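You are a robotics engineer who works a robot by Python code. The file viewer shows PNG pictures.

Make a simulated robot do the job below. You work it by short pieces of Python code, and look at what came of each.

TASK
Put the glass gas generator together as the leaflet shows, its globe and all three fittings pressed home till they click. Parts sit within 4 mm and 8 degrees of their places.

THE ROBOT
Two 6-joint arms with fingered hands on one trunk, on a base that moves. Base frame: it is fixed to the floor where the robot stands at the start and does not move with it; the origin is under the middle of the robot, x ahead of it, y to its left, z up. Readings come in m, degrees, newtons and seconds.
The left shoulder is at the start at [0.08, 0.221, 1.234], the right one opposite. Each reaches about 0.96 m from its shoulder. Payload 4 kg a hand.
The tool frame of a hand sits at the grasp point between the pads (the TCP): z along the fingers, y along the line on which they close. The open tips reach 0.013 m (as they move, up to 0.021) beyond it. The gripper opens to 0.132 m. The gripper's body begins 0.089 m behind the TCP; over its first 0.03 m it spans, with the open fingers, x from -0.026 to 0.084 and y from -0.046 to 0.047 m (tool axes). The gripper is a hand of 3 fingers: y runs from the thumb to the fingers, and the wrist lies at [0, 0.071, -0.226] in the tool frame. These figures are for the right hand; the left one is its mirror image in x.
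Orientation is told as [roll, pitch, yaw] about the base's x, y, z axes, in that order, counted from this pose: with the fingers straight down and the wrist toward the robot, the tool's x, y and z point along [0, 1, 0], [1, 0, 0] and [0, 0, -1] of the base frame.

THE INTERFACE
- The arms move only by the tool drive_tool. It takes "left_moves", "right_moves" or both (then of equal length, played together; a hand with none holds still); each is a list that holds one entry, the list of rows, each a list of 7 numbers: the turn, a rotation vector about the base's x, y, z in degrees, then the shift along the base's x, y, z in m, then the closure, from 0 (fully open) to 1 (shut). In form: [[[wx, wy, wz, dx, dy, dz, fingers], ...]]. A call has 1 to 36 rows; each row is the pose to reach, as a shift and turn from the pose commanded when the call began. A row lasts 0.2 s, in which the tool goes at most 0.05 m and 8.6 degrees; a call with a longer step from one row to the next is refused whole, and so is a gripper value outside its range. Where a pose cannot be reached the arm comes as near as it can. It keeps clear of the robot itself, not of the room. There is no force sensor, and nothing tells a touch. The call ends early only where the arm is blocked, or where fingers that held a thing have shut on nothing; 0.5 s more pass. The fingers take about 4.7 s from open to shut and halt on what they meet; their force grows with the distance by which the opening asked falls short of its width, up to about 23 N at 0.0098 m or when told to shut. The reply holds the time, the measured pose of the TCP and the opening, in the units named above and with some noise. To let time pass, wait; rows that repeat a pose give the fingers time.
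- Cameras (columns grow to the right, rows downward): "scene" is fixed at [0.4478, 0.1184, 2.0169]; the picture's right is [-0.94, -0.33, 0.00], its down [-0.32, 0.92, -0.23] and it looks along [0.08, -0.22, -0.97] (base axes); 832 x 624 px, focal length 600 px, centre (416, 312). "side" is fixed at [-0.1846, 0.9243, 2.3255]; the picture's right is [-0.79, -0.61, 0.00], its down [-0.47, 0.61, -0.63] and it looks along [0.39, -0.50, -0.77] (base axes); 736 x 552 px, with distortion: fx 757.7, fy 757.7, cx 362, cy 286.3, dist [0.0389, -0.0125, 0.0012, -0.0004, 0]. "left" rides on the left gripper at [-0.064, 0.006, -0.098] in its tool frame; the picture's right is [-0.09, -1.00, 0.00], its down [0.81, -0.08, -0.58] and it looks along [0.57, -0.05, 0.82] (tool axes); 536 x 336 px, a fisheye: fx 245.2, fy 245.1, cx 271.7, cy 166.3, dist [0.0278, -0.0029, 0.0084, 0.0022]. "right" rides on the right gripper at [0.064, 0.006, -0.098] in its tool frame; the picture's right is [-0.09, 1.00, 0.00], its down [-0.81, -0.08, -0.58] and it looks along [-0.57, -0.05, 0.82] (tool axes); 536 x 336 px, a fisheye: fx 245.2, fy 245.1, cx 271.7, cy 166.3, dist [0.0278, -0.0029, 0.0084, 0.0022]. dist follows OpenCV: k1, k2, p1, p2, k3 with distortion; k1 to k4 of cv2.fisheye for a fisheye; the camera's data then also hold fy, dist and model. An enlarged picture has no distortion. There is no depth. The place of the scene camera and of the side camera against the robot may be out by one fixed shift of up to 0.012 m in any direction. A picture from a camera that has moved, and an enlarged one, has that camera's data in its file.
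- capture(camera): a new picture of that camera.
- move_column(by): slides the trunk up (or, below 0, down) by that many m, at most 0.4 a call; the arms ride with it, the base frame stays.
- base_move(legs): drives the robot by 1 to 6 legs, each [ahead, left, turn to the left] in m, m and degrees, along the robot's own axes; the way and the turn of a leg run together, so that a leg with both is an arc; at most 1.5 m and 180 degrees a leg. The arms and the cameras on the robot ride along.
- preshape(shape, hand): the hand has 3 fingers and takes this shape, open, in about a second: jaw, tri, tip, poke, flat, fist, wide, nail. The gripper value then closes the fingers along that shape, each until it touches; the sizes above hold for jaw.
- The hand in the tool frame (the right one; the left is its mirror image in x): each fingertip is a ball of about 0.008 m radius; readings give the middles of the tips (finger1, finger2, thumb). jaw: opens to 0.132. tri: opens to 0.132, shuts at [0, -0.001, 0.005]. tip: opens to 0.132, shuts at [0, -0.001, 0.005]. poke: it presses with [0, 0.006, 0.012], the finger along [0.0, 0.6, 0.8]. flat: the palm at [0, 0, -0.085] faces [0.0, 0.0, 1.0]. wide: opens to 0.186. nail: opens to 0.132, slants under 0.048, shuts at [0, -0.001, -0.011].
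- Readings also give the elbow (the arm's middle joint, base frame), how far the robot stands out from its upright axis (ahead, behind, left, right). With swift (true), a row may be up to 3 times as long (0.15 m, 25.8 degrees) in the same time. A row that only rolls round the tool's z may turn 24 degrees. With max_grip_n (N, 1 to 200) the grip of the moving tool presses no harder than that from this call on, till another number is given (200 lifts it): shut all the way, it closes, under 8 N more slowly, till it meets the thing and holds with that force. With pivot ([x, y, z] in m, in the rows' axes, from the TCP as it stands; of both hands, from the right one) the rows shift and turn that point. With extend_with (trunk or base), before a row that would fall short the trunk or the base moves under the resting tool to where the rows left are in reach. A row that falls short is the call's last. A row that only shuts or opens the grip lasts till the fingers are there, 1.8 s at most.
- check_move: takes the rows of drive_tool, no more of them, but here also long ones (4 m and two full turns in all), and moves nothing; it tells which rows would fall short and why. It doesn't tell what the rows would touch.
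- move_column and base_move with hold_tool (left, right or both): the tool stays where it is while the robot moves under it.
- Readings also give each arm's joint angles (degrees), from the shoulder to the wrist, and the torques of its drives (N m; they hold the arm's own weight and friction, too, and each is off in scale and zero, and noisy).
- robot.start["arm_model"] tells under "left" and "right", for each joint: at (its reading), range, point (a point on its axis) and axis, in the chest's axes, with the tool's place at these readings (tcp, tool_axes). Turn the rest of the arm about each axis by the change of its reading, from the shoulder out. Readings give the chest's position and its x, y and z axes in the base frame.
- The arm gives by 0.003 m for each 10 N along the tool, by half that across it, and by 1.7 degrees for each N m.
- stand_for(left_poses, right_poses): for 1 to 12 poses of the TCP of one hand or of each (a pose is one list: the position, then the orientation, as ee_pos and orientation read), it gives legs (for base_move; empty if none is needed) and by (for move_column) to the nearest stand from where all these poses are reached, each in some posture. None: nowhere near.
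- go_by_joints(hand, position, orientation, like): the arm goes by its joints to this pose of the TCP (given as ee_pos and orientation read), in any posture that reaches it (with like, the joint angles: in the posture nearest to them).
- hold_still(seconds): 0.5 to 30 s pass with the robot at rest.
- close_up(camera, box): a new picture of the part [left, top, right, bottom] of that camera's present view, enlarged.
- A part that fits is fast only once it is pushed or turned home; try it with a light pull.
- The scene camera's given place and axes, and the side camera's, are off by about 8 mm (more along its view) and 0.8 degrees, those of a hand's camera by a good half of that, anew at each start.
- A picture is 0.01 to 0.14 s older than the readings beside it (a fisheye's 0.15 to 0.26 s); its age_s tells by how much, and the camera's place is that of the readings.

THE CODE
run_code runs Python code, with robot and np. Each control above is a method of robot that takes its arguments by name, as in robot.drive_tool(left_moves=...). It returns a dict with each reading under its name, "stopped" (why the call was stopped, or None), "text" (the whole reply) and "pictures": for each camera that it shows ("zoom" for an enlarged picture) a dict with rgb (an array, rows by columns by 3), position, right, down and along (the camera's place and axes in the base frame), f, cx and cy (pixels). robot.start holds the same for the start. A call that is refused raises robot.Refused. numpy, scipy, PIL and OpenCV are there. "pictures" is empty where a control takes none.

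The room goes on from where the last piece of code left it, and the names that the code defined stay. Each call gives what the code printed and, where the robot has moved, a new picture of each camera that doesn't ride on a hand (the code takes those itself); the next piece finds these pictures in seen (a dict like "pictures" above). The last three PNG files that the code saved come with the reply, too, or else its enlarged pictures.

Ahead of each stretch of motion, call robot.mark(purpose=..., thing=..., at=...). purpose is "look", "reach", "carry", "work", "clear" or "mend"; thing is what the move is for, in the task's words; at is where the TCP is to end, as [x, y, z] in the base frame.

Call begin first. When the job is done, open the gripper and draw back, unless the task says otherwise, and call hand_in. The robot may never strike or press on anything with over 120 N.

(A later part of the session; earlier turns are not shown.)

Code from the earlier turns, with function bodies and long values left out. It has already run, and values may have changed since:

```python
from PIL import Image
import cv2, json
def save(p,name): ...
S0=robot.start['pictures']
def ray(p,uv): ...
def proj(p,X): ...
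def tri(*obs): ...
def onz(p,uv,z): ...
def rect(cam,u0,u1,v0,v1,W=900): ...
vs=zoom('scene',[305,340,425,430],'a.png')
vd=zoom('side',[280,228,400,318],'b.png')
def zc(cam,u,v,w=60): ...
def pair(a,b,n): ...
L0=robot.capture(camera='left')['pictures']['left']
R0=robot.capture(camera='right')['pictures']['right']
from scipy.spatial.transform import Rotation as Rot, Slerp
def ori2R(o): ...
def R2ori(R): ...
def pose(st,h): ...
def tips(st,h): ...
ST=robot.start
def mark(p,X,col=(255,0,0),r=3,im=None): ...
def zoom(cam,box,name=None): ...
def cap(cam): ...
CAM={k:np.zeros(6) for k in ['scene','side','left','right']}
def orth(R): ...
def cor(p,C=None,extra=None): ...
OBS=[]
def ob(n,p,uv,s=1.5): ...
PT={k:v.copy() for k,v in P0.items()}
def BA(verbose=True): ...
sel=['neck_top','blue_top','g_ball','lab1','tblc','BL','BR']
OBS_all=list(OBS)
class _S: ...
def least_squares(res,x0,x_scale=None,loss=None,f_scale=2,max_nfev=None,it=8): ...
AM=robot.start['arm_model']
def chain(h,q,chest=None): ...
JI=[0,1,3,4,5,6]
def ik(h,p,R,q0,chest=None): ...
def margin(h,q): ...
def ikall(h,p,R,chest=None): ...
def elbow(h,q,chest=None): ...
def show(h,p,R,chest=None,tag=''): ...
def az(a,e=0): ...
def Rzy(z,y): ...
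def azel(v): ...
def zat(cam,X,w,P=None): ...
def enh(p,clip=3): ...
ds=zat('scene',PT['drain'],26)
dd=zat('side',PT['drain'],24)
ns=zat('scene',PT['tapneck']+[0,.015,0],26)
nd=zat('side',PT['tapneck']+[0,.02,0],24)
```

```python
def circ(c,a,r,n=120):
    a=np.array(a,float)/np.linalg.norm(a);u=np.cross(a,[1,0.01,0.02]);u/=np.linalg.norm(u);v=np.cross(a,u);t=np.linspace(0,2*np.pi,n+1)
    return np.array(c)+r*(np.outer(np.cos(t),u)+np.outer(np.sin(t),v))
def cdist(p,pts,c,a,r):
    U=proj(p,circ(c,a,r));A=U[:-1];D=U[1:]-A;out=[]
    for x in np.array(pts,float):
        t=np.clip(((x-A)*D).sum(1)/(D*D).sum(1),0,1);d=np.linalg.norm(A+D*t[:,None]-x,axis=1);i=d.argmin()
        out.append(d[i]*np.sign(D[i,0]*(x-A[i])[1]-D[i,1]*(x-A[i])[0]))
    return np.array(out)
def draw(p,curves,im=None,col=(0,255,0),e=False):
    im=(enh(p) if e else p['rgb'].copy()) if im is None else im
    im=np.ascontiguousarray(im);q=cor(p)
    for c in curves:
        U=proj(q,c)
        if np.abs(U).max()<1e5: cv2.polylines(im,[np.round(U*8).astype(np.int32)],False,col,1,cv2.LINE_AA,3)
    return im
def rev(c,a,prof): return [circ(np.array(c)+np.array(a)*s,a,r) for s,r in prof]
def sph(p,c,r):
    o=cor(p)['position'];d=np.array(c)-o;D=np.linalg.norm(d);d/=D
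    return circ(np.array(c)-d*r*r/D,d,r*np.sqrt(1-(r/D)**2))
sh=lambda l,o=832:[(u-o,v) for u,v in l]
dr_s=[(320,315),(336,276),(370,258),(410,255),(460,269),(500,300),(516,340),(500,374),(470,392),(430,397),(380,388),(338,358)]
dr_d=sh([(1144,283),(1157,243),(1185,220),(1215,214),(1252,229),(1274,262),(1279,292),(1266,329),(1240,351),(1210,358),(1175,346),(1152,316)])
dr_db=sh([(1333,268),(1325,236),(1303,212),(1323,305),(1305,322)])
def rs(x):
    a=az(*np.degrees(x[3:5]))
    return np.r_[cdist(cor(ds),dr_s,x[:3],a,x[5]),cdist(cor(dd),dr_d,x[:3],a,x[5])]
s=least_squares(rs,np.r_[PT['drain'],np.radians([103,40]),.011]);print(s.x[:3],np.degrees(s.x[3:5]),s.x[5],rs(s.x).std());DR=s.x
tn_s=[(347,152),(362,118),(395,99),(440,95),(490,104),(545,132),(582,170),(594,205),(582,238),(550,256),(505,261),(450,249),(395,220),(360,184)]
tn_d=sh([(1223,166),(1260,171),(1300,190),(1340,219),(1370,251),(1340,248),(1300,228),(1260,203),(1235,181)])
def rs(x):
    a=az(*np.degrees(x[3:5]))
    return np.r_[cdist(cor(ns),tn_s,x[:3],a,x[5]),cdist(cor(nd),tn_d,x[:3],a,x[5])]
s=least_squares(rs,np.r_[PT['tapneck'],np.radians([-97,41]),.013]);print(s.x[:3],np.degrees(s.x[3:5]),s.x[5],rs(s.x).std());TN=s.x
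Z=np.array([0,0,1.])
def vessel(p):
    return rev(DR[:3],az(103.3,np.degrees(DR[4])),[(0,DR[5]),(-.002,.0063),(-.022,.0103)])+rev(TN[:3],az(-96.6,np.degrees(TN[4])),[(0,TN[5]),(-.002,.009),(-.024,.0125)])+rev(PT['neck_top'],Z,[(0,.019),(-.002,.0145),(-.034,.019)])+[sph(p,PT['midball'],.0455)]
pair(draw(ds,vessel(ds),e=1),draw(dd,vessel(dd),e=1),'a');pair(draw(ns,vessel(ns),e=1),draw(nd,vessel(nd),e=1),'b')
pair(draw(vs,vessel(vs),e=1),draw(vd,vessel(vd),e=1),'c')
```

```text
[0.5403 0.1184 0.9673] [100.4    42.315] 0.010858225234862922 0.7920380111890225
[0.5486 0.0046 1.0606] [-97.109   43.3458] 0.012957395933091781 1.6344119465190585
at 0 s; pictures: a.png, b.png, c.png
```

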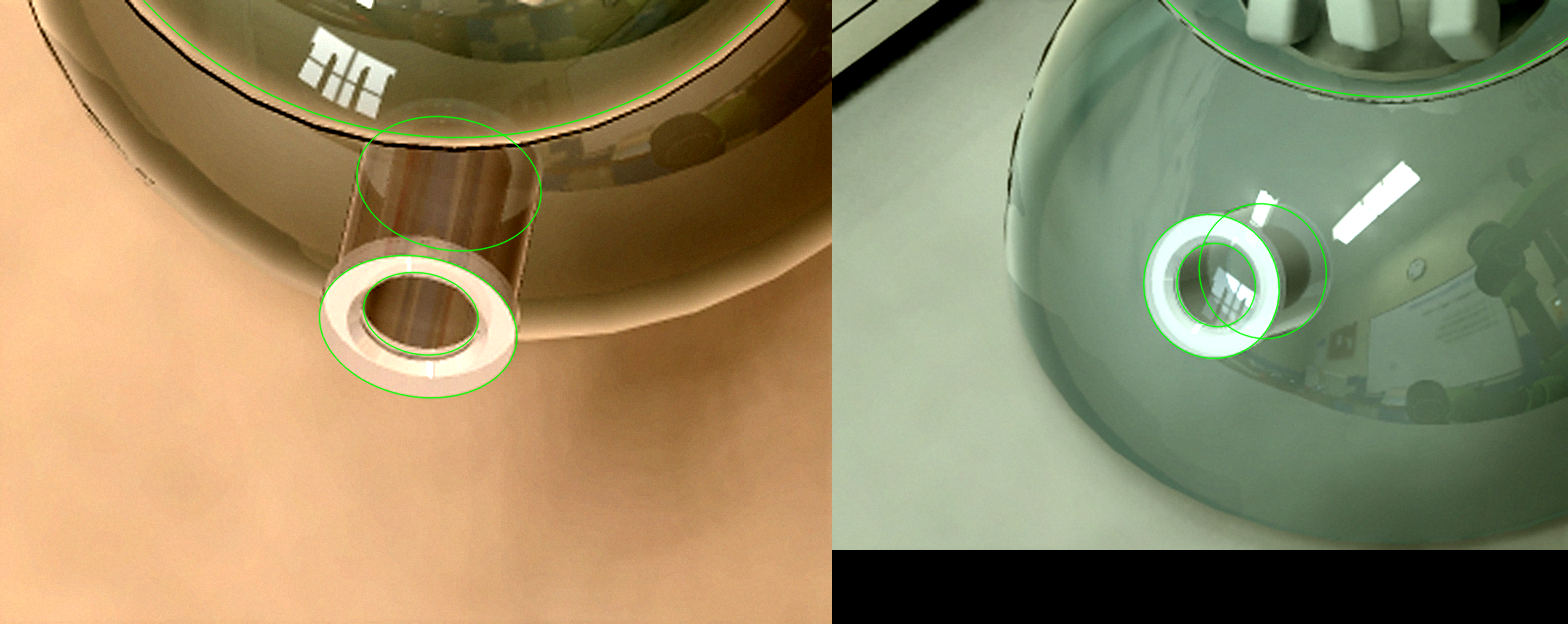

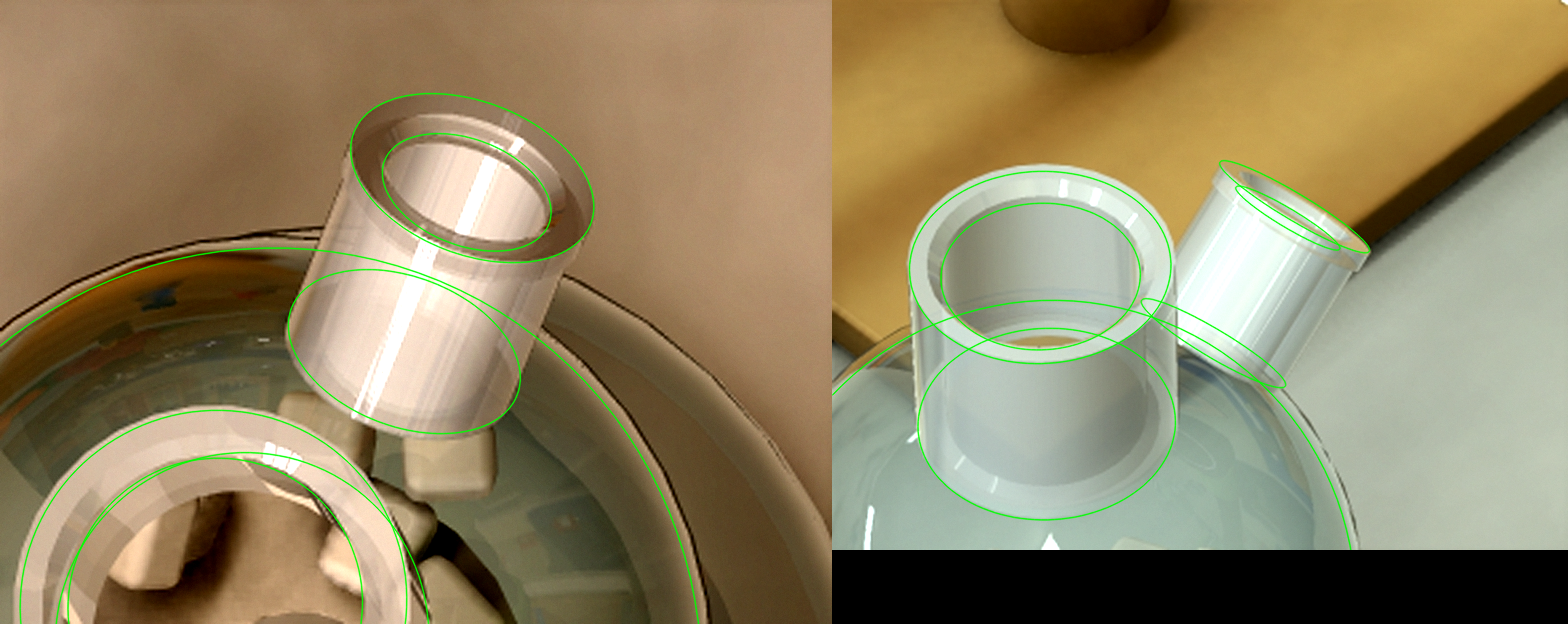

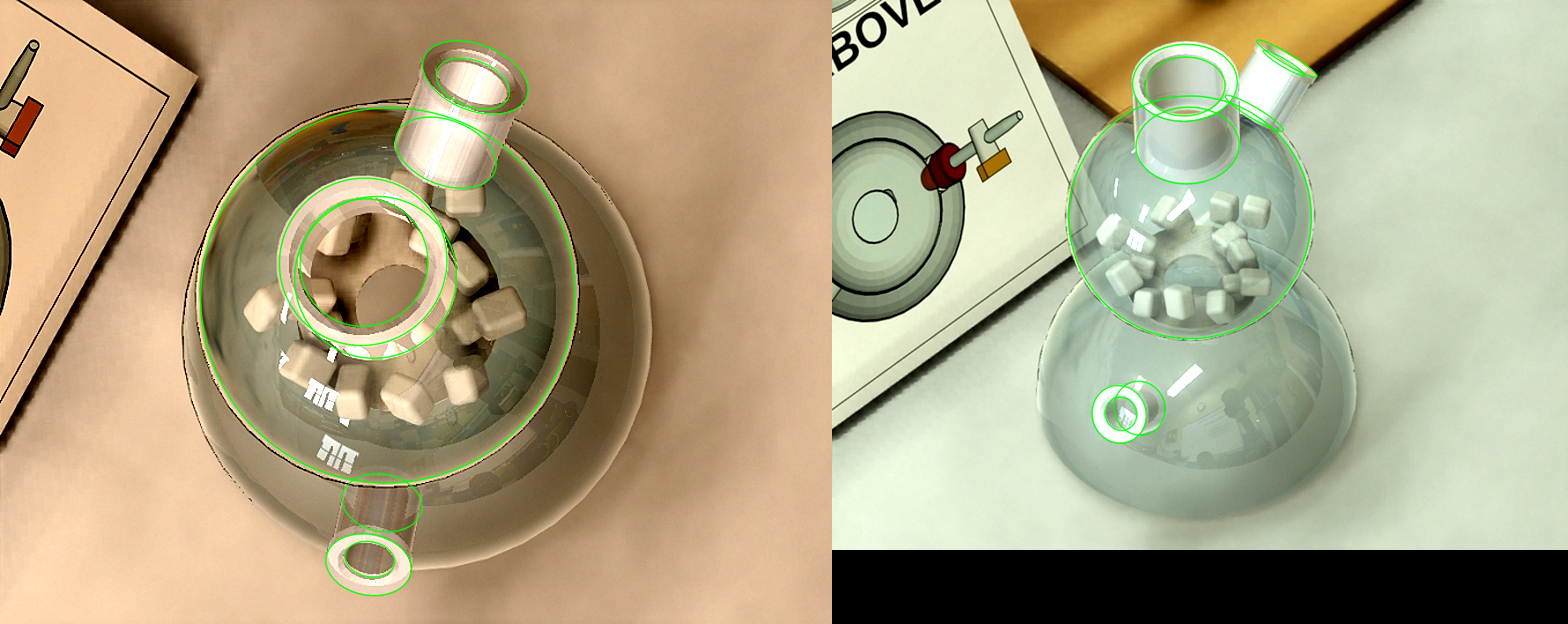

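```python
aD=az(103.1,42.2);aT=az(-96.8,42.5);YB=83.4
V=PT['midball'].copy()
CH0=np.array(ST['chest position'])
for dz in (0.12,):
    ch=CH0+[0,0,dz];print('dz',dz)
    show('left',PT['blue_top']+[0,0,-.004],Rzy(-Z,az(YB+90)),ch,'L1')
    show('left',DR[:3]+aD*.03,Rzy(-aD,az(193.1)),ch,'L2')
    show('left',PT['blue_top']+[0,0,-.004],Rzy(-Z,az(YB-90)),ch,'L1b')
    show('left',DR[:3]+aD*.03,Rzy(-aD,az(13.1)),ch,'L2b')
    show('left',V,Rzy(-az(125,40),az(215)),ch,'L3 cam under')
    show('left',V+[0,0,.06],Rzy(-az(120,20),az(210)),ch,'L3n cam under')
    show('left',V,Rzy(-az(135,30),az(45)),ch,'L3 cam over')
    show('right',V,Rzy(-az(-135,8),az(-45)),ch,'R1')
    show('right',V,Rzy(-az(-110,8),az(160)),ch,'R1b')
    show('right',PT['tap_red'],Rzy(-Z,az(YB-180)),ch,'R2')
    show('right',TN[:3]+aT*.015,Rzy(-aT,-Z),ch,'R3')
    show('right',PT['tap_red'],Rzy(-Z,az(YB)),ch,'R2b')
    show('right',TN[:3]+aT*.015,Rzy(-aT,Z),ch,'R3b')
    show('right',PT['g_ball'],Rzy(-Z,az(YB+90)),ch,'R4')
    show('right',PT['g_ball'],Rzy(az(-6.6,-75),az(YB+90)),ch,'R4t')
    for zz in (1.34,1.15):
        show('right',[V[0],V[1],zz],Rzy(az(45),az(-45)),ch,'R5')
        show('right',[V[0],V[1],zz],Rzy(az(80),az(-10)),ch,'R5b')
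    show('right',PT['fun_top'],Rzy(-Z,az(-100)),ch,'R7')
    show('right',[V[0],V[1],1.34],Rzy(-Z,az(-100)),ch,'R8')
```

```text
dz 0.12
L1 [ -32.   46.    0.   60.  -17.  -70. -154.] m 18 elbow [0.33 0.07 1.12]
L1 [-32.  46.   0.  60. 163.  70.  26.] m 1 elbow [0.33 0.07 1.12]
L2 [  11.    1.    0.  122.   34.  -74. -153.] m 19 elbow [0.13 0.23 0.98]
L2 [  11.    1.    0.  122. -146.   74.   27.] m 18 elbow [0.13 0.23 0.98]
L1b none
L2b [  11.   21.    0.   95.   73. -142.   35.] m -27 elbow [0.25 0.26 1.02]
L2b [  11.   21.    0.   95. -107.  142. -145.] m -27 elbow [0.25 0.26 1.02]
L3 cam under [ -11.   -1.    0.  129.   -4.  -67. -115.] m 18 elbow [0.11 0.22 0.98]
L3 cam under [-11.  -1.   0. 129. 176.  67.  65.] m -12 elbow [0.11 0.22 0.98]
L3n cam under [  -3.   -4.    0.  131.   18.  -53. -118.] m 16 elbow [0.09 0.22 0.98]
L3n cam under [  -3.   -4.    0.  131. -162.   53.   62.] m 2 elbow [0.09 0.22 0.98]
L3 cam over [   3.    5.    0.  115.   71. -103.   48.] m 12 elbow [0.15 0.23 0.99]
L3 cam over [   3.    5.    0.  115. -109.  103. -132.] m 12 elbow [0.15 0.23 0.99]
R1 [-11.  -1.   0. 108.  79. -77.  24.] m 38 elbow [ 0.11 -0.21  0.98]
R1 [ -11.   -1.    0.  108. -101.   77. -156.] m 16 elbow [ 0.11 -0.21  0.98]
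R1b [ -15.   -5.    0.  112.   33.  -27. -126.] m 35 elbow [ 0.09 -0.22  0.98]
R1b [ -15.   -5.    0.  112. -148.   27.   54.] m 16 elbow [ 0.09 -0.22  0.98]
R2 [   7.   38.    0.   72.   42. -105.  103.] m 10 elbow [ 0.34 -0.25  1.09]
R2 [   7.   38.    0.   72. -138.  105.  -77.] m 10 elbow [ 0.34 -0.25  1.09]
R3 [ -0.  16.   0. 109.  84. -86. 125.] m 29 elbow [ 0.22 -0.22  1.01]
R3 [ -0.  16.   0. 109. -96.  86. -55.] m 29 elbow [ 0.22 -0.22  1.01]
R2b [  -7.   41.    0.   66.  -42. -112.  -92.] m 3 elbow [ 0.36 -0.19  1.1 ]
R2b [ -7.  41.   0.  66. 138. 112.  88.] m 3 elbow [ 0.36 -0.19  1.1 ]
R3b [ -12.   28.    0.  111.   10. -136.  -64.] m -21 elbow [ 0.29 -0.18  1.04]
R3b [ -12.   28.    0.  111. -170.  136.  116.] m -21 elbow [ 0.29 -0.18  1.04]
R4 [ 10.  50.   0.  54.   2. -64. 176.] m -4 elbow [ 0.39 -0.27  1.14]
R4 [  10.   50.    0.   54. -178.   64.   -4.] m -14 elbow [ 0.39 -0.27  1.14]
R4t [ 10.  38.   0.  71.   4. -54. 176.] m -4 elbow [ 0.34 -0.27  1.08]
R4t [  10.   38.    0.   71. -176.   54.   -4.] m -12 elbow [ 0.34 -0.27  1.08]
R5 [-10.  27.   0. 130.  76. -84.  68.] m 17 elbow [ 0.28 -0.18  1.04]
R5 [ -10.   27.    0.  130. -104.   84. -112.] m 17 elbow [ 0.28 -0.18  1.04]
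R5b [  -5.   40.    0.  103.  111. -105.   55.] m 10 elbow [ 0.35 -0.2   1.09]
R5b [  -5.   40.    0.  103.  -69.  105. -125.] m 10 elbow [ 0.35 -0.2   1.09]
R5 [-10.   5.   0. 120.  81. -77.  36.] m 27 elbow [ 0.15 -0.21  0.99]
R5 [ -10.    5.    0.  120.  -99.   77. -144.] m 27 elbow [ 0.15 -0.21  0.99]
R5b [  -5.   24.    0.   94.  102. -112.   30.] m 3 elbow [ 0.26 -0.21  1.03]
R5b [  -5.   24.    0.   94.  -78.  112. -150.] m 3 elbow [ 0.26 -0.21  1.03]
R7 [  19.   47.    0.   77.   47. -120.  107.] m -5 elbow [ 0.36 -0.32  1.13]
R7 [  19.   47.    0.   77. -133.  120.  -73.] m -5 elbow [ 0.36 -0.32  1.13]
R8 [ -24.   68.    0.   93. -138.  128.  -19.] m -13 elbow [ 0.41 -0.07  1.25]
R8 [ -24.   68.    0.   93.   42. -128.  161.] m -13 elbow [ 0.41 -0.07  1.25]
at 0 s; pictures: none, as the robot has not moved
```

```python
from scipy.interpolate import CubicSpline, PchipInterpolator, BSpline
def capsd(X,a,b,r):
    a=np.array(a,float);b=np.array(b,float);d=b-a;t=np.clip((X-a)@d/max(d@d,1e-12),0,1);return np.linalg.norm(X-a-np.outer(t,d),axis=1)-r
def boxsd(X,c,R,h):
    q=np.abs((X-c)@R)-h;return np.linalg.norm(np.maximum(q,0),axis=1)+np.minimum(q.max(1),0)
Rt=np.array([az(YB-90),az(YB),Z]).T
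u_=PT['TR']-PT['TL'];v_=PT['BL']-PT['TL'];Rl=orth(np.array([u_/np.linalg.norm(u_),v_/np.linalg.norm(v_),np.cross(u_,v_)/np.linalg.norm(np.cross(u_,v_))]).T)
OB={'table':lambda X:boxsd(X,PT['tblc']+Rt@[.32,.6,-.45],Rt,np.array([.32,.6,.452])),
 'board':lambda X:boxsd(X,(PT['board1']+PT['board3'])/2-[0,0,.005],Rt,np.array([.13,.2,.005])),
 'leaflet':lambda X:boxsd(X,(PT['TR']+PT['BL'])/2,Rl,np.array([.21,.15,.003])),
 'vessel':lambda X:np.min([capsd(X,V,V,.0465),capsd(X,V,V+[0,0,.065],.021),capsd(X,V-[0,0,.1],V-[0,0,.1],.063),capsd(X,V,TN[:3]-aT*.006,.014),capsd(X,DR[:3]-aD*.03,DR[:3]-aD*.005,.012)],0),
 'blue':lambda X:capsd(X,PT['blue_wood'],PT['blue_top']-Z*.008,.013),
 'tap':lambda X:np.minimum(capsd(X,PT['tap_wood'],PT['tap_tip'],.005),capsd(X,PT['tap_yel'],PT['tap_yel'],.015)),
 'funnel':lambda X:capsd(X,PT['fun_wood'],PT['fun_top']-Z*.008,.018),
 'globe':lambda X:np.min([capsd(X,PT['g_ball'],PT['g_ball'],.046),capsd(X,PT['g_neck'],PT['g_cone'],.016),capsd(X,PT['g_tip'],PT['g_cone'],.006)],0)}
def seg(a,b,r,n=5): return [np.r_[np.array(a)+(np.array(b)-np.array(a))*t,r] for t in np.linspace(0,1,n)]
def handsph(h,p,R,op):
    y=op/2+.008;m=.035+.03*op/.132;S=[]
    for x in(-.012,.012): S+=seg((x,.03,-.09),(x,m,-.04),.011,4)+seg((x,m,-.04),(x,y,.005),.009,5)
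    S+=seg((0,-.03,-.09),(0,-m,-.04),.012,4)+seg((0,-m,-.04),(0,-y,.005),.009,5)
    S+=seg((0,-.025,-.115),(0,.02,-.115),.03,3)+seg((0,0,-.14),(0,.071,-.226),.042,4)+[np.r_[0,.071,-.226,.062]]
    S+=seg((.03,0,-.125),(.068,.006,-.104),.02,3)
    S=np.array(S)
    if h=='left': S[:,0]*=-1
    S[:,:3]=p+S[:,:3]@R.T;return S
def armsph(h,q,ch):
    _,_,P,A=chain(h,q,ch);return np.array(seg(P[1],P[3],.05,8)+[np.r_[P[3],.075]]+seg(P[4],P[5],.052,6))
def sdist(A,B): return (np.linalg.norm(A[:,None,:3]-B[None,:,:3],axis=2)-A[:,None,3]-B[None,:,3]).min()
def bsp(W,n=200):
    W=np.array(W,float);k=min(3,len(W)-1);t=np.r_[[0]*k,np.linspace(0,1,len(W)-k+1),[1]*k]
    return BSpline(t,W,k)(np.linspace(0,1,n))
def jpath(h,Q,ch): return [chain(h,q,ch)[:2] for q in bsp(Q)]
def cpath(W,n=200):
    qs=[Rot.from_matrix(w[1]).as_quat() for w in W]
    for i in range(1,len(qs)):
        if qs[i]@qs[i-1]<0: qs[i]=-qs[i]
    return list(zip(bsp([w[0] for w in W],n),Rot.from_quat(bsp(qs,n)).as_matrix()))
def timed(D,v=.04,w=7.5,n=None,ramp=2.):
    P=np.array([d[0] for d in D]);R=Rot.from_matrix([d[1] for d in D])
    c=np.maximum(np.linalg.norm(np.diff(P,axis=0),axis=1)/v,np.degrees((R[1:]*R[:-1].inv()).magnitude())/w)+1e-9
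    s=np.r_[0,np.cumsum(c)]
    if n is None: n=int(np.ceil(s[-1]+ramp))
    t=np.arange(n)+.5;sp=np.minimum(1,np.minimum(t,n-t)/max(ramp,1e-6));u=np.minimum(np.cumsum(sp)/sp.sum()*s[-1],s[-1])
    return list(zip(np.array([np.interp(u,s,P[:,i]) for i in range(3)]).T,Slerp(s,R)(u).as_matrix()))
def sim(T,ops=None,ch=None,q0=None,held=None,skip=()):
    ch=np.array(ST['chest position']) if ch is None else ch
    q={h:np.array(ST[h+'_joint angles'],float) for h in('left','right')} if q0 is None else dict(q0)
    n=len(next(iter(T.values())))
    for i in range(n):
        S={};line=f'{i:2d}'
        for h in('left','right'):
            if h in T: q[h],e=ik(h,*T[h][i],q[h],ch)
            p,R=chain(h,q[h],ch)[:2]
            op=ST[h+'_opening'] if not ops or h not in ops else np.broadcast_to(ops[h],n)[i]
            S[h]=np.vstack([handsph(h,p,R,op),armsph(h,q[h],ch)])
            if held and h in held:
                H=np.array(held[h]).copy();H[:,:3]=p+H[:,:3]@R.T;S[h]=np.vstack([S[h],H])
            if h in T:
                d={k:(f(S[h][:,:3])-S[h][:,3]).min() for k,f in OB.items() if k not in skip};k=min(d,key=d.get)
                line+=f' {h[0]} {p.round(3)} {q[h][JI].round().astype(int)} m{margin(h,q[h]):.0f}{" FAIL" if e>1e-3 else ""} {k} {d[k]*1000:.0f} |'
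        print(line,f'arms {sdist(S["left"],S["right"])*1000:.0f}')
    return q
CMD={h:pose(ST,h) for h in('left','right')};OP={'left':.132,'right':.132}
def rows(h,T,ops=None):
    p0,R0=CMD[h];ops=np.broadcast_to(OP[h] if ops is None else ops,len(T))
    return [[[float(x) for x in np.r_[np.degrees(Rot.from_matrix(R@R0.T).as_rotvec()),p-p0,np.clip(1-o/.132,0,1)]] for (p,R),o in zip(T,ops)]]
ch=CH0+[0,0,.12]
RL1=Rzy(-Z,az(YB+90));pL1=np.r_[PT['blue_top'][:2],.956]
qs=np.array(ST['left_joint angles'])
qa,_=ik('left',pL1+Z*.06,RL1,[-32,46,0,60,-17,-70,-154],ch)
qb,_=ik('left',pL1+[-.03,-.005,.2],RL1,qa,ch)
print(qa,qb)
Q=[qs,[30,-18,0,143,-28,-108,-50],[10,10,0,135,-25,-92,-95],[-22,42,0,100,-20,-88,-140],qb,qa]
TL1=timed(jpath('left',Q,ch),v=.045,w=8)
opsL1=np.linspace(.132,.04,len(TL1))
sim({'left':TL1},{'left':opsL1},ch)
```

```text
[ -31.5046   49.0276    0.       64.7514  -16.1295  -77.0161 -156.7088] [ -33.3664   56.6208    0.       75.3597  -16.8919  -94.9178 -160.3681]
 0 l [0.289 0.43  0.835] [  33  -23  129  -28 -110  -36] m5 table 26 | arms 336
 1 l [0.31  0.433 0.86 ] [  32  -21  132  -28 -110  -39] m5 table 8 | arms 337
 2 l [0.341 0.433 0.893] [  31  -19  135  -28 -108  -45] m7 table 2 | arms 339
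 3 l [0.371 0.43  0.921] [  29  -16  137  -28 -107  -50] m8 table 30 | arms 340
 4 l [0.4   0.424 0.945] [  27  -14  138  -27 -106  -55] m9 table 37 | arms 342
 5 l [0.429 0.415 0.966] [  25  -11  138  -27 -104  -61] m9 table 22 | arms 342
 6 l [0.457 0.403 0.985] [  22   -8  138  -27 -102  -66] m9 table 42 | arms 342
 7 l [0.484 0.389 1.003] [  20   -4  137  -26 -101  -71] m10 table 63 | arms 342
 8 l [0.511 0.372 1.018] [ 17  -1 136 -26 -99 -77] m11 table 82 | arms 342
 9 l [0.537 0.354 1.033] [ 15   2 135 -26 -98 -82] m12 table 100 | arms 342
10 l [0.562 0.333 1.046] [ 12   6 133 -25 -96 -87] m14 table 117 | arms 342
11 l [0.585 0.309 1.059] [  9   9 131 -25 -95 -93] m16 table 126 | arms 342
12 l [0.608 0.283 1.071] [  6  13 128 -24 -94 -98] m19 leaflet 113 | arms 342
13 l [0.628 0.254 1.082] [   3   16  125  -24  -93 -103] m22 leaflet 94 | arms 325
14 l [0.647 0.222 1.092] [  -1   20  122  -23  -92 -109] m23 leaflet 77 | arms 302
15 l [0.663 0.189 1.102] [  -4   24  119  -23  -91 -114] m24 leaflet 61 | arms 278
16 l [0.677 0.154 1.11 ] [  -7   27  115  -22  -90 -119] m25 leaflet 47 | arms 252
17 l [0.687 0.117 1.118] [ -11   31  111  -22  -90 -124] m25 leaflet 35 | arms 225
18 l [0.694 0.08  1.125] [ -14   34  107  -21  -90 -129] m25 leaflet 26 | arms 198
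19 l [0.698 0.044 1.131] [ -17   38  103  -20  -90 -134] m25 leaflet 21 | arms 170
20 l [0.698 0.008 1.136] [ -21   42   98  -20  -91 -139] m24 leaflet 18 | arms 142
21 l [ 0.695 -0.026  1.14 ] [ -24   45   93  -19  -91 -144] m24 leaflet 21 | arms 117
22 l [ 0.691 -0.058  1.141] [ -27   48   88  -18  -91 -149] m23 leaflet 48 | arms 93
23 l [ 0.686 -0.087  1.133] [ -29   51   82  -18  -91 -153] m19 leaflet 76 | arms 71
24 l [ 0.685 -0.112  1.104] [ -31   52   74  -17  -88 -157] m15 leaflet 91 | arms 55
25 l [ 0.689 -0.12   1.061] [ -32   51   69  -16  -82 -157] m15 leaflet 70 | arms 59
26 l [ 0.692 -0.12   1.027] [ -32   50   66  -16  -78 -157] m15 blue 53 | arms 71
27 l [ 0.693 -0.119  1.016] [ -32   49   65  -16  -77 -157] m15 blue 43 | arms 76
at 0 s; pictures: none, as the robot has not moved
```

```python
ch=CH0+[0,0,.17]
qa,_=ik('left',pL1+Z*.05,RL1,[-32,46,0,60,-17,-70,-154],ch)
qb,_=ik('left',pL1+[-.02,-.005,.2],RL1,qa,ch)
Q=[qs,[30,-26,0,146,-28,-112,-48],[6,-2,0,146,-25,-100,-95],[-24,36,0,112,-20,-96,-140],qb,qa]
TL1=timed(jpath('left',Q,ch),v=.045,w=8)
opsL1=np.linspace(.132,.04,len(TL1))
sim({'left':TL1},{'left':opsL1},ch)
show('right',PT['g_ball'],Rzy(az(YB,-68),az(YB+90)),ch,'R4')
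```

```text
0 l [0.285 0.426 0.887] [  33  -23  130  -28 -111  -36] m4 table 29 | arms 336
 1 l [0.299 0.419 0.915] [  31  -23  134  -28 -111  -41] m4 table 32 | arms 336
 2 l [0.319 0.409 0.944] [  29  -23  138  -28 -110  -46] m5 table 53 | arms 337
 3 l [0.341 0.399 0.967] [  27  -21  141  -28 -110  -52] m5 table 75 | arms 338
 4 l [0.363 0.387 0.986] [  24  -19  142  -27 -109  -57] m5 table 84 | arms 340
 5 l [0.385 0.374 1.003] [  22  -17  143  -27 -108  -63] m4 table 75 | arms 341
 6 l [0.408 0.36  1.018] [  19  -15  144  -27 -107  -68] m3 table 78 | arms 342
 7 l [0.43  0.344 1.032] [  17  -12  144  -26 -106  -73] m3 table 92 | arms 342
 8 l [0.451 0.327 1.045] [  14   -9  143  -26 -105  -78] m4 table 107 | arms 342
 9 l [0.472 0.308 1.057] [  11   -6  142  -25 -104  -84] m5 table 122 | arms 342
10 l [0.493 0.288 1.069] [   8   -3  141  -25 -103  -89] m6 table 137 | arms 342
11 l [0.513 0.266 1.08 ] [   5    1  139  -25 -102  -94] m8 vessel 121 | arms 342
12 l [0.533 0.242 1.091] [   2    4  137  -24 -101  -99] m10 vessel 103 | arms 327
13 l [0.552 0.216 1.102] [  -1    8  135  -24 -100 -105] m12 vessel 83 | arms 306
14 l [0.57  0.189 1.112] [  -4   12  132  -23  -99 -110] m15 vessel 62 | arms 283
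15 l [0.587 0.159 1.122] [  -8   16  129  -23  -98 -115] m17 vessel 45 | arms 258
16 l [0.603 0.128 1.132] [ -11   20  125  -22  -98 -120] m17 vessel 31 | arms 232
17 l [0.618 0.096 1.141] [ -14   24  121  -21  -97 -125] m18 vessel 29 | arms 205
18 l [0.632 0.063 1.15 ] [ -17   28  116  -21  -96 -130] m19 vessel 40 | arms 176
19 l [0.644 0.029 1.156] [ -20   32  110  -20  -95 -135] m20 vessel 60 | arms 148
20 l [ 0.654 -0.004  1.161] [ -23   37  104  -20  -94 -140] m21 leaflet 65 | arms 121
21 l [ 0.663 -0.037  1.162] [ -26   41   97  -19  -93 -145] m22 leaflet 61 | arms 96
22 l [ 0.671 -0.068  1.156] [ -28   45   89  -18  -91 -150] m22 leaflet 72 | arms 75
23 l [ 0.68  -0.097  1.135] [ -30   48   79  -17  -87 -153] m19 leaflet 90 | arms 60
24 l [ 0.688 -0.116  1.095] [ -32   49   70  -17  -81 -155] m17 leaflet 85 | arms 63
25 l [ 0.692 -0.121  1.051] [ -32   48   64  -17  -75 -155] m17 leaflet 64 | arms 80
26 l [ 0.693 -0.12   1.017] [ -32   47   61  -17  -71 -155] m17 blue 45 | arms 98
27 l [ 0.693 -0.119  1.006] [ -32   46   60  -17  -70 -154] m18 blue 34 | arms 105
R4 [ 17.  52.   0.  38.  29. -55. 168.] m 4 elbow [ 0.39 -0.32  1.21]
R4 [  17.   52.    0.   38. -151.   55.  -12.] m 13 elbow [ 0.39 -0.32  1.21]
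at 0 s; pictures: none, as the robot has not moved
```

```python
LOG=[]
def upd(r):
    global ST
    ST={k:v for k,v in r.items() if k!='pictures'};LOG.append(ST)
    if r.get('stopped'): print('STOPPED',r['stopped'])
def report(h):
    p,R=pose(ST,h);pc,Rc=CMD[h]
    print(f"t={ST['time']} {h} p",p,'err mm',((p-pc)*1000).round(1),'tool',(Rc.T@(p-pc)*1000).round(1),'deg',np.degrees(Rot.from_matrix(R@Rc.T).as_rotvec()).round(2),'open',ST[h+'_opening'])
    print('   q',ST[h+'_joint angles'],'tau',ST[h+'_joint torques'],'tips',ST[h+'_fingertips'],'chest',ST['chest position'])
def drive(T,ops=None,quiet=False,**kw):
    ops=ops or {}
    r=robot.drive_tool(**{h+'_moves':rows(h,T[h],ops.get(h)) for h in T},**kw);upd(r)
    for h in T:
        CMD[h]=T[h][-1] if not r.get('stopped') else pose(ST,h)
        if h in ops: OP[h]=float(np.broadcast_to(ops[h],len(T[h]))[-1])
        if not quiet: report(h)
    return r
def check(T,ops=None):
    ops=ops or {}
    r=robot.check_move(**{h+'_moves':rows(h,T[h],ops.get(h)) for h in T});print(r['text']);return r
robot.mark(purpose='reach',thing='blue stopper',at=[float(x) for x in pL1])
r=robot.move_column(by=.17);upd(r);print(r['text'])
CMD={h:pose(ST,h) for h in('left','right')}
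ch=np.array(ST['chest position']);qs=np.array(ST['left_joint angles'])
Q=[qs,[30,-25,0,144,-28,-111,-48],[6,3,0,144,-25,-100,-95],[-24,39,0,112,-20,-96,-140],qb,qa]
TL1=timed(jpath('left',Q,ch),v=.045,w=8)
opsL1=np.linspace(.132,.04,len(TL1))
sim({'left':TL1},{'left':opsL1});check({'left':TL1},{'left':opsL1})
```

```text
time: 2.5
left_ee_pos: [0.2821, 0.4276, 0.8736]
left_orientation: [21.5, -19.4, -3.8]
left_opening: 0.1317
left_shape: jaw
left_fingertips: [[-0.012, 0.0742, 0.0047], [0.0118, 0.0738, 0.0055], [0.0004, -0.0759, 0.0038]]
left_joint angles: [33.1, -23.0, 0.0, 127.9, -28.3, -110.5, -34.8]
left_joint torques: [-0.45, 1.13, -0.26, 7.49, -0.45, 0.04, 0.06]
left_elbow: [-0.0136, 0.16, 1.0462]
right_ee_pos: [0.2609, -0.2177, 1.4618]
right_orientation: [0.0, -0.1, 0.0]
right_opening: 0.1317
right_shape: jaw
right_fingertips: [[0.0117, 0.0742, 0.0046], [-0.0117, 0.0744, 0.0048], [0.0, -0.0753, 0.004]]
right_joint angles: [-0.5, 78.7, 0.0, 129.2, -0.4, 112.2, 0.3]
right_joint torques: [0.73, 15.67, -2.01, -4.73, 0.1, -0.29, 0.2]
right_elbow: [0.4563, -0.216, 1.3682]
trunk travel left (down, up): [-0.657, 0.183]
robot x, y, heading: [-0.0011, 0.0006, 0.1]
stands out: [0.526, 0.29, 0.447, 0.293]
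chest position: [0.0016, 0.0001, 1.4041]
chest axes: [[1.0, 0.0, -0.0016], [0.0, 1.0, -0.0001], [0.0016, 0.0001, 1.0]]
 0 l [0.284 0.426 0.884] [  33  -23  130  -28 -111  -36] m4 table 30 | arms 336
 1 l [0.3  0.42 0.91] [  31  -23  134  -28 -110  -41] m5 table 28 | arms 337
 2 l [0.322 0.413 0.937] [  29  -22  137  -28 -110  -46] m5 table 46 | arms 338
 3 l [0.346 0.404 0.961] [  27  -20  139  -28 -109  -51] m6 table 69 | arms 339
 4 l [0.37  0.394 0.981] [  25  -18  141  -27 -108  -57] m6 table 76 | arms 340
 5 l [0.395 0.382 1.   ] [  22  -15  141  -27 -108  -62] m6 table 67 | arms 341
 6 l [0.418 0.368 1.017] [  20  -13  142  -27 -107  -67] m5 table 75 | arms 342
 7 l [0.442 0.353 1.033] [  17  -10  142  -26 -106  -72] m5 table 92 | arms 342
 8 l [0.464 0.336 1.049] [  15   -7  141  -26 -105  -77] m6 table 111 | arms 342
 9 l [0.486 0.318 1.064] [  12   -4  141  -26 -104  -82] m6 table 128 | arms 342
10 l [0.508 0.298 1.078] [   9    0  140  -25 -103  -87] m7 table 146 | arms 342
11 l [0.528 0.276 1.093] [   6    3  138  -25 -102  -92] m9 vessel 130 | arms 342
12 l [0.547 0.252 1.106] [   3    7  137  -24 -101  -97] m10 vessel 115 | arms 329
13 l [0.565 0.226 1.12 ] [   0   10  135  -24 -100 -103] m12 vessel 96 | arms 309
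14 l [0.583 0.199 1.132] [  -3   14  132  -23  -99 -108] m15 vessel 78 | arms 287
15 l [0.598 0.17  1.144] [  -6   18  129  -23  -99 -113] m16 vessel 64 | arms 264
16 l [0.613 0.139 1.155] [  -9   22  126  -22  -98 -118] m17 vessel 55 | arms 240
17 l [0.626 0.107 1.165] [ -12   25  122  -22  -97 -123] m18 vessel 54 | arms 214
18 l [0.638 0.075 1.173] [ -16   29  118  -21  -97 -128] m18 vessel 62 | arms 188
19 l [0.648 0.042 1.179] [ -19   33  113  -21  -96 -133] m19 vessel 76 | arms 161
20 l [0.657 0.01  1.182] [ -21   37  107  -20  -95 -138] m20 leaflet 76 | arms 135
21 l [ 0.664 -0.021  1.182] [ -24   40  101  -19  -94 -142] m21 leaflet 66 | arms 111
22 l [ 0.671 -0.051  1.177] [ -27   44   94  -19  -92 -147] m23 leaflet 68 | arms 88
23 l [ 0.677 -0.079  1.163] [ -29   47   86  -18  -90 -151] m21 leaflet 81 | arms 70
24 l [ 0.683 -0.104  1.132] [ -31   49   77  -17  -86 -154] m18 leaflet 95 | arms 58
25 l [ 0.688 -0.118  1.091] [ -32   49   69  -17  -80 -156] m16 leaflet 83 | arms 63
26 l [ 0.691 -0.122  1.048] [ -32   48   64  -17  -75 -155] m17 leaflet 64 | arms 80
27 l [ 0.692 -0.121  1.016] [ -32   47   61  -17  -71 -155] m17 blue 43 | arms 97
28 l [ 0.692 -0.12   1.005] [ -32   46   60  -17  -70 -154] m18 blue 32 | arms 104
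left hand would fall short: row 26 (row 26: joint 5 at its end (1 is at the shoulder); short by 0.031 m and 264.0 degrees; another posture of the arm reaches the last pose; with extend_with the robot looks for a place from which the rows are in reach)
left fingertips at the last pose, as now bent (base frame): [[0.619, -0.099, 1.001], [0.617, -0.123, 1.001], [0.766, -0.128, 1.002]]
at 3 s; pictures: scene, side
```

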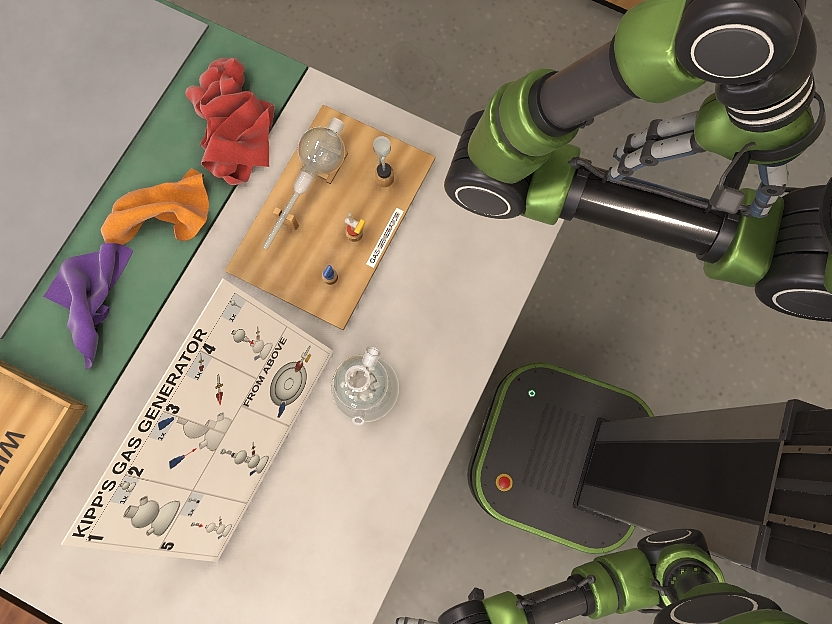

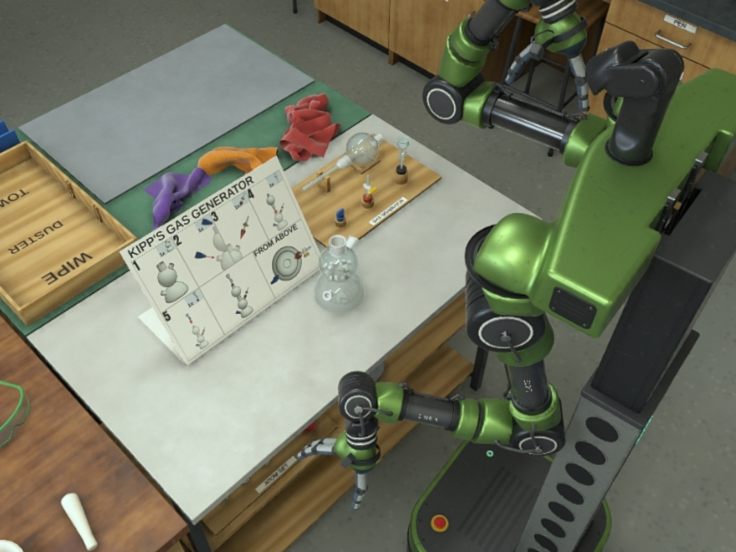

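```python
def rows(h,T,ops=None):
    p0,R0=CMD[h];ops=np.broadcast_to(OP[h] if ops is None else ops,len(T));out=[];prev=np.zeros(3)
    for (p,R),o in zip(T,ops):
        w=np.degrees(Rot.from_matrix(R@R0.T).as_rotvec());n=np.linalg.norm(w)
        if n>1:
            w2=w*(1-360/n)
            if np.linalg.norm(w2-prev)<np.linalg.norm(w-prev): w=w2
        prev=w;out.append([float(x) for x in np.r_[w,p-p0,np.clip(1-o/.132,0,1)]])
    return [out]
def campose(p): return np.array(p['position']),orth(np.array([p['right'],p['down'],p['along']],float).T)
for h,p,st in [('left',L0,robot.start),('left',cap('left'),ST),('right',R0,robot.start),('right',cap('right'),ST)]:
    t,R=pose(st,h);c,Rc=campose(p);print(h,c,R.T@(c-t),np.degrees(Rot.from_matrix(R.T@Rc).as_rotvec()))
check({'left':TL1},{'left':opsL1})
```

```text
left [0.2595 0.3343 0.7699] [-0.0656  0.0066 -0.0961] [-26.5666  29.096  -91.9223]
left [0.2586 0.3335 0.9388] [-0.0642  0.0054 -0.0975] [-26.3744  29.045  -92.0794]
right [ 0.2665 -0.1559  1.3903] [ 0.063   0.0055 -0.0982] [-26.4253 -29.2294  91.9224]
right [ 0.268  -0.1551  1.5606] [ 0.0626  0.0073 -0.0988] [-26.4465 -29.2011  91.9477]
every row is in reach
left fingertips at the last pose, as now bent (base frame): [[0.619, -0.099, 1.001], [0.617, -0.123, 1.001], [0.766, -0.128, 1.002]]
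at 3 s; pictures: scene, side
```

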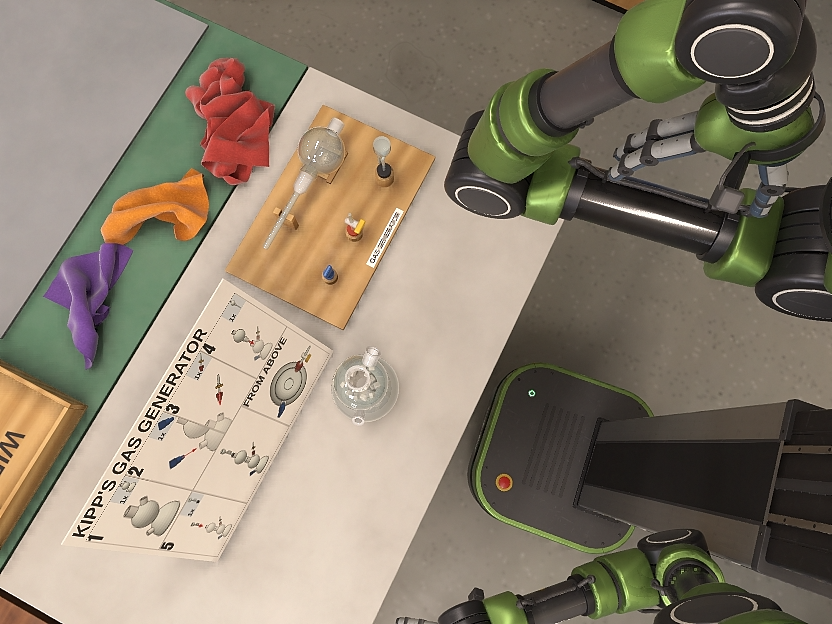

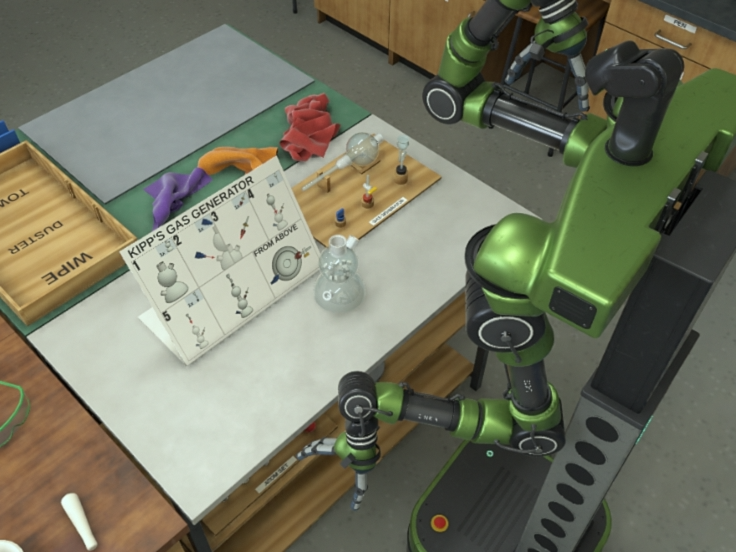

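```python
r=drive({'left':TL1},{'left':opsL1})
L1=cap('left');L1['stop']='l1'
def hz(cam,X,w,P,stop=None):
    u=proj(cor(P),X).mean(0);h=w*336/536
    p=zoom(cam,[max(0,u[0]-w),max(0,u[1]-h),min(536,u[0]+w),min(336,u[1]+h)])
    if 'stop' in P: p['stop']=P['stop']
    return p
l1z=hz('left',PT['blue_top']+Z*.01,90,L1)
tl1=tips(ST,'left')
pair(cv2.resize(L1['rgb'],None,fx=1.5,fy=1.5),mark(cor(l1z),np.vstack([tl1,PT['blue_top']])),'a')
s1=zat('side',PT['blue_top']+Z*.02,45);c1=zat('scene',PT['blue_top']+Z*.02,55)
pair(mark(cor(c1),tl1),mark(cor(s1),tl1),'b')
print(l1z['rgb'].shape)
```

```text
t=9.6 left p [ 0.6921 -0.1194  1.0049] err mm [-0.2  0.4  0.3] tool [-0.4  0.2 -0.3] deg [ 0.09 -0.1   0.2 ] open 0.0395
   q [-31.6, 45.4, 0.0, 61.9, -16.9, -70.8, -154.5] tau [0.05, 23.74, -0.35, 7.82, -0.23, 0.43, -0.06] tips [[-0.012, 0.0282, 0.0065], [0.0127, 0.0281, 0.0054], [-0.0004, -0.0291, 0.0037]] chest [0.0043, -0.001, 1.4041]
(536, 536, 3)
at 10 s; pictures: scene, side, a.png, b.png
```

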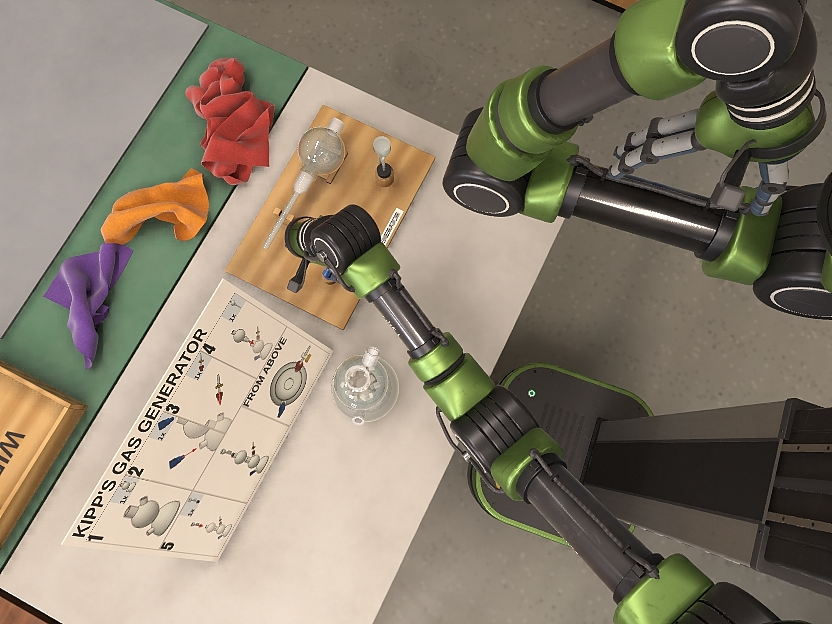

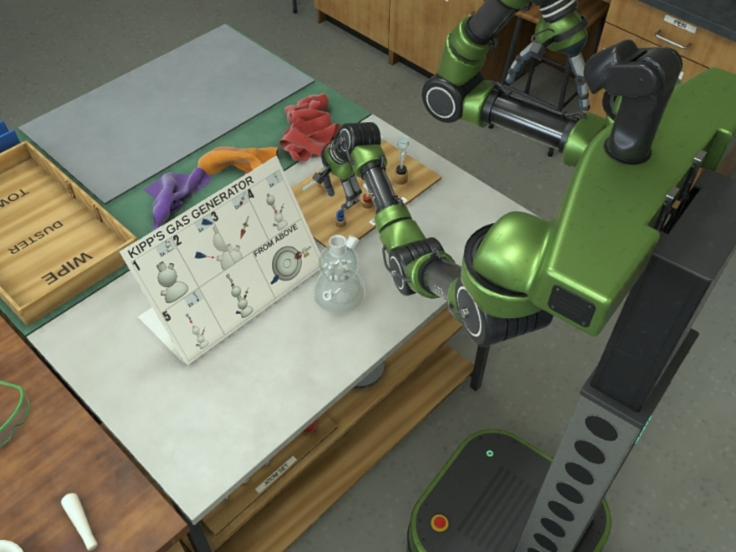

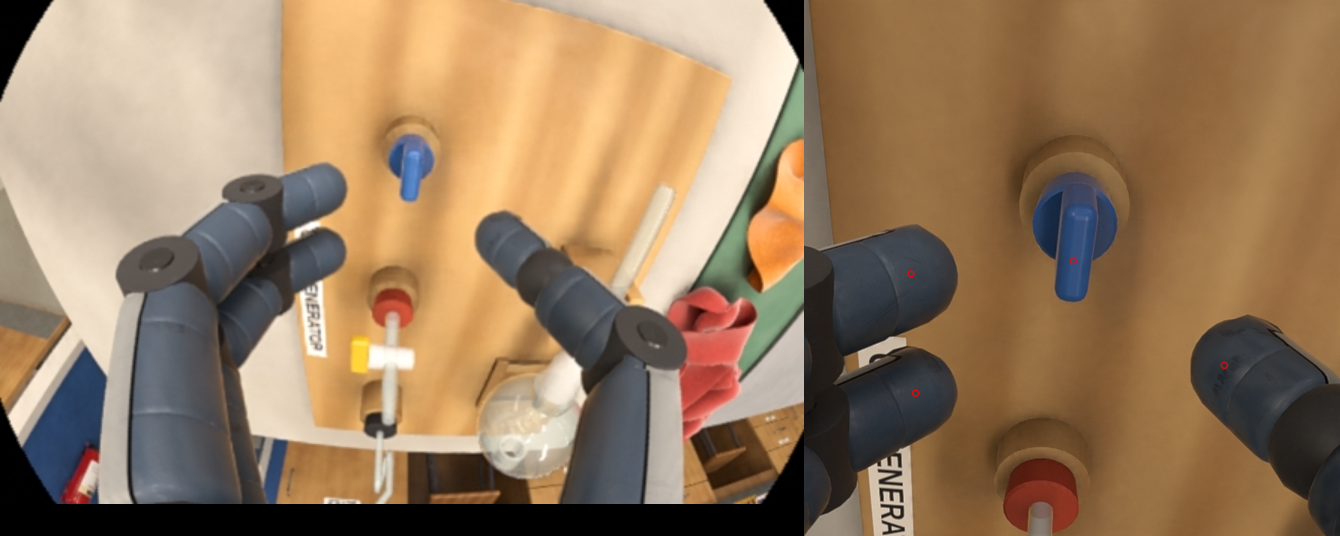

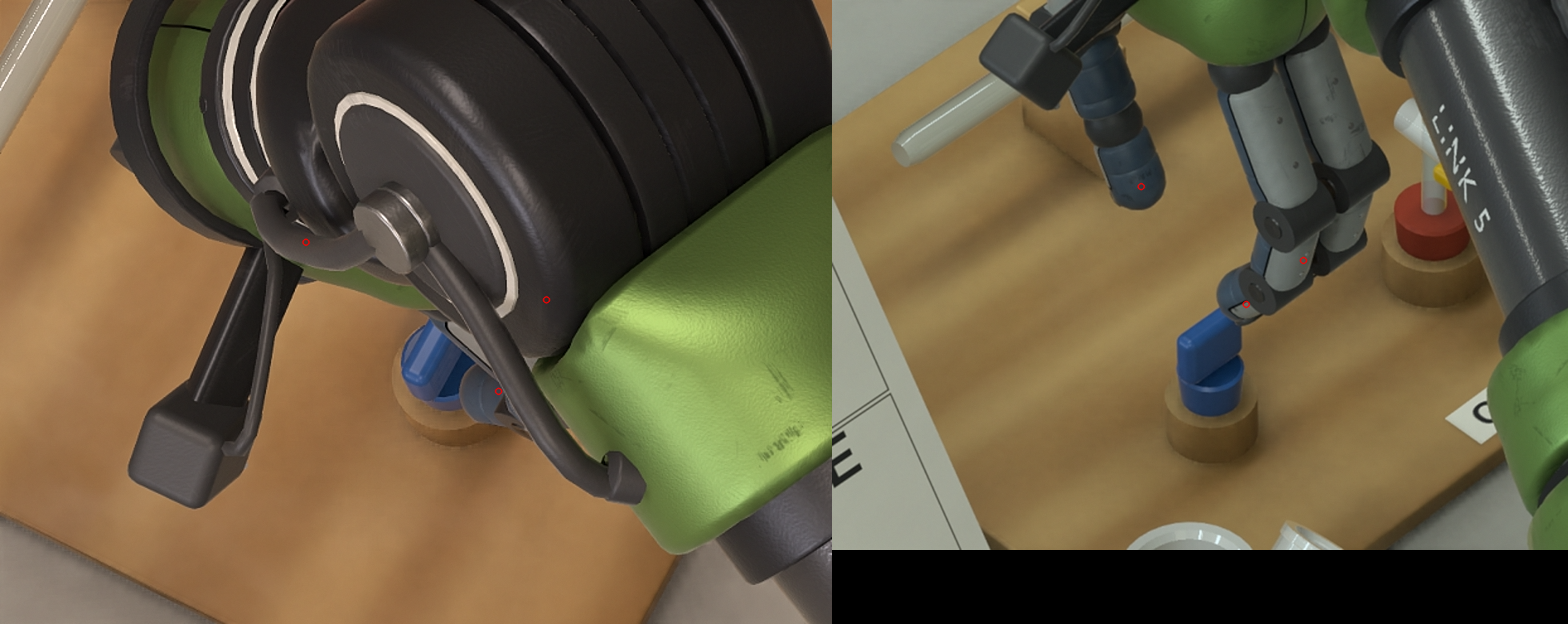

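```python
L1b=cap('left');L1b['stop']='l1';print(L1['position'],L1b['position'],L1b['age_s'])
def grid(ims,n,cols=3):
    ims=[i['rgb'] if isinstance(i,dict) else i for i in ims]
    H=max(i.shape[0] for i in ims);W=max(i.shape[1] for i in ims);R=(len(ims)+cols-1)//cols
    im=np.zeros((H*R,W*min(cols,len(ims)),3),np.uint8)
    for k,i in enumerate(ims): im[k//cols*H:k//cols*H+i.shape[0],k%cols*W:k%cols*W+i.shape[1]]=i
    Image.fromarray(im).save(n+'.png');print(n,'cell',W,H)
h1=hz('left',tl1,85,L1b);h2=hz('left',PT['blue_cap'],36,L1b);h3=hz('left',[PT['lab2'],PT['tap_tip']],62,L1b)
h4=hz('left',[PT['g_tip'],PT['board2']],60,L1b);h5=hz('left',PT['g_ball'],50,L1b);h6=hz('left',[PT['fun_blk'],PT['board4']],40,L1b)
grid([mark(cor(h1),tl1),h2,h3],'a');grid([h4,h5,h6],'b')
```

```text
[ 0.6938 -0.0549  1.1038] [ 0.6938 -0.0549  1.1038] 0.213
a cell 536 536
b cell 536 536
at 10 s; pictures: a.png, b.png
```

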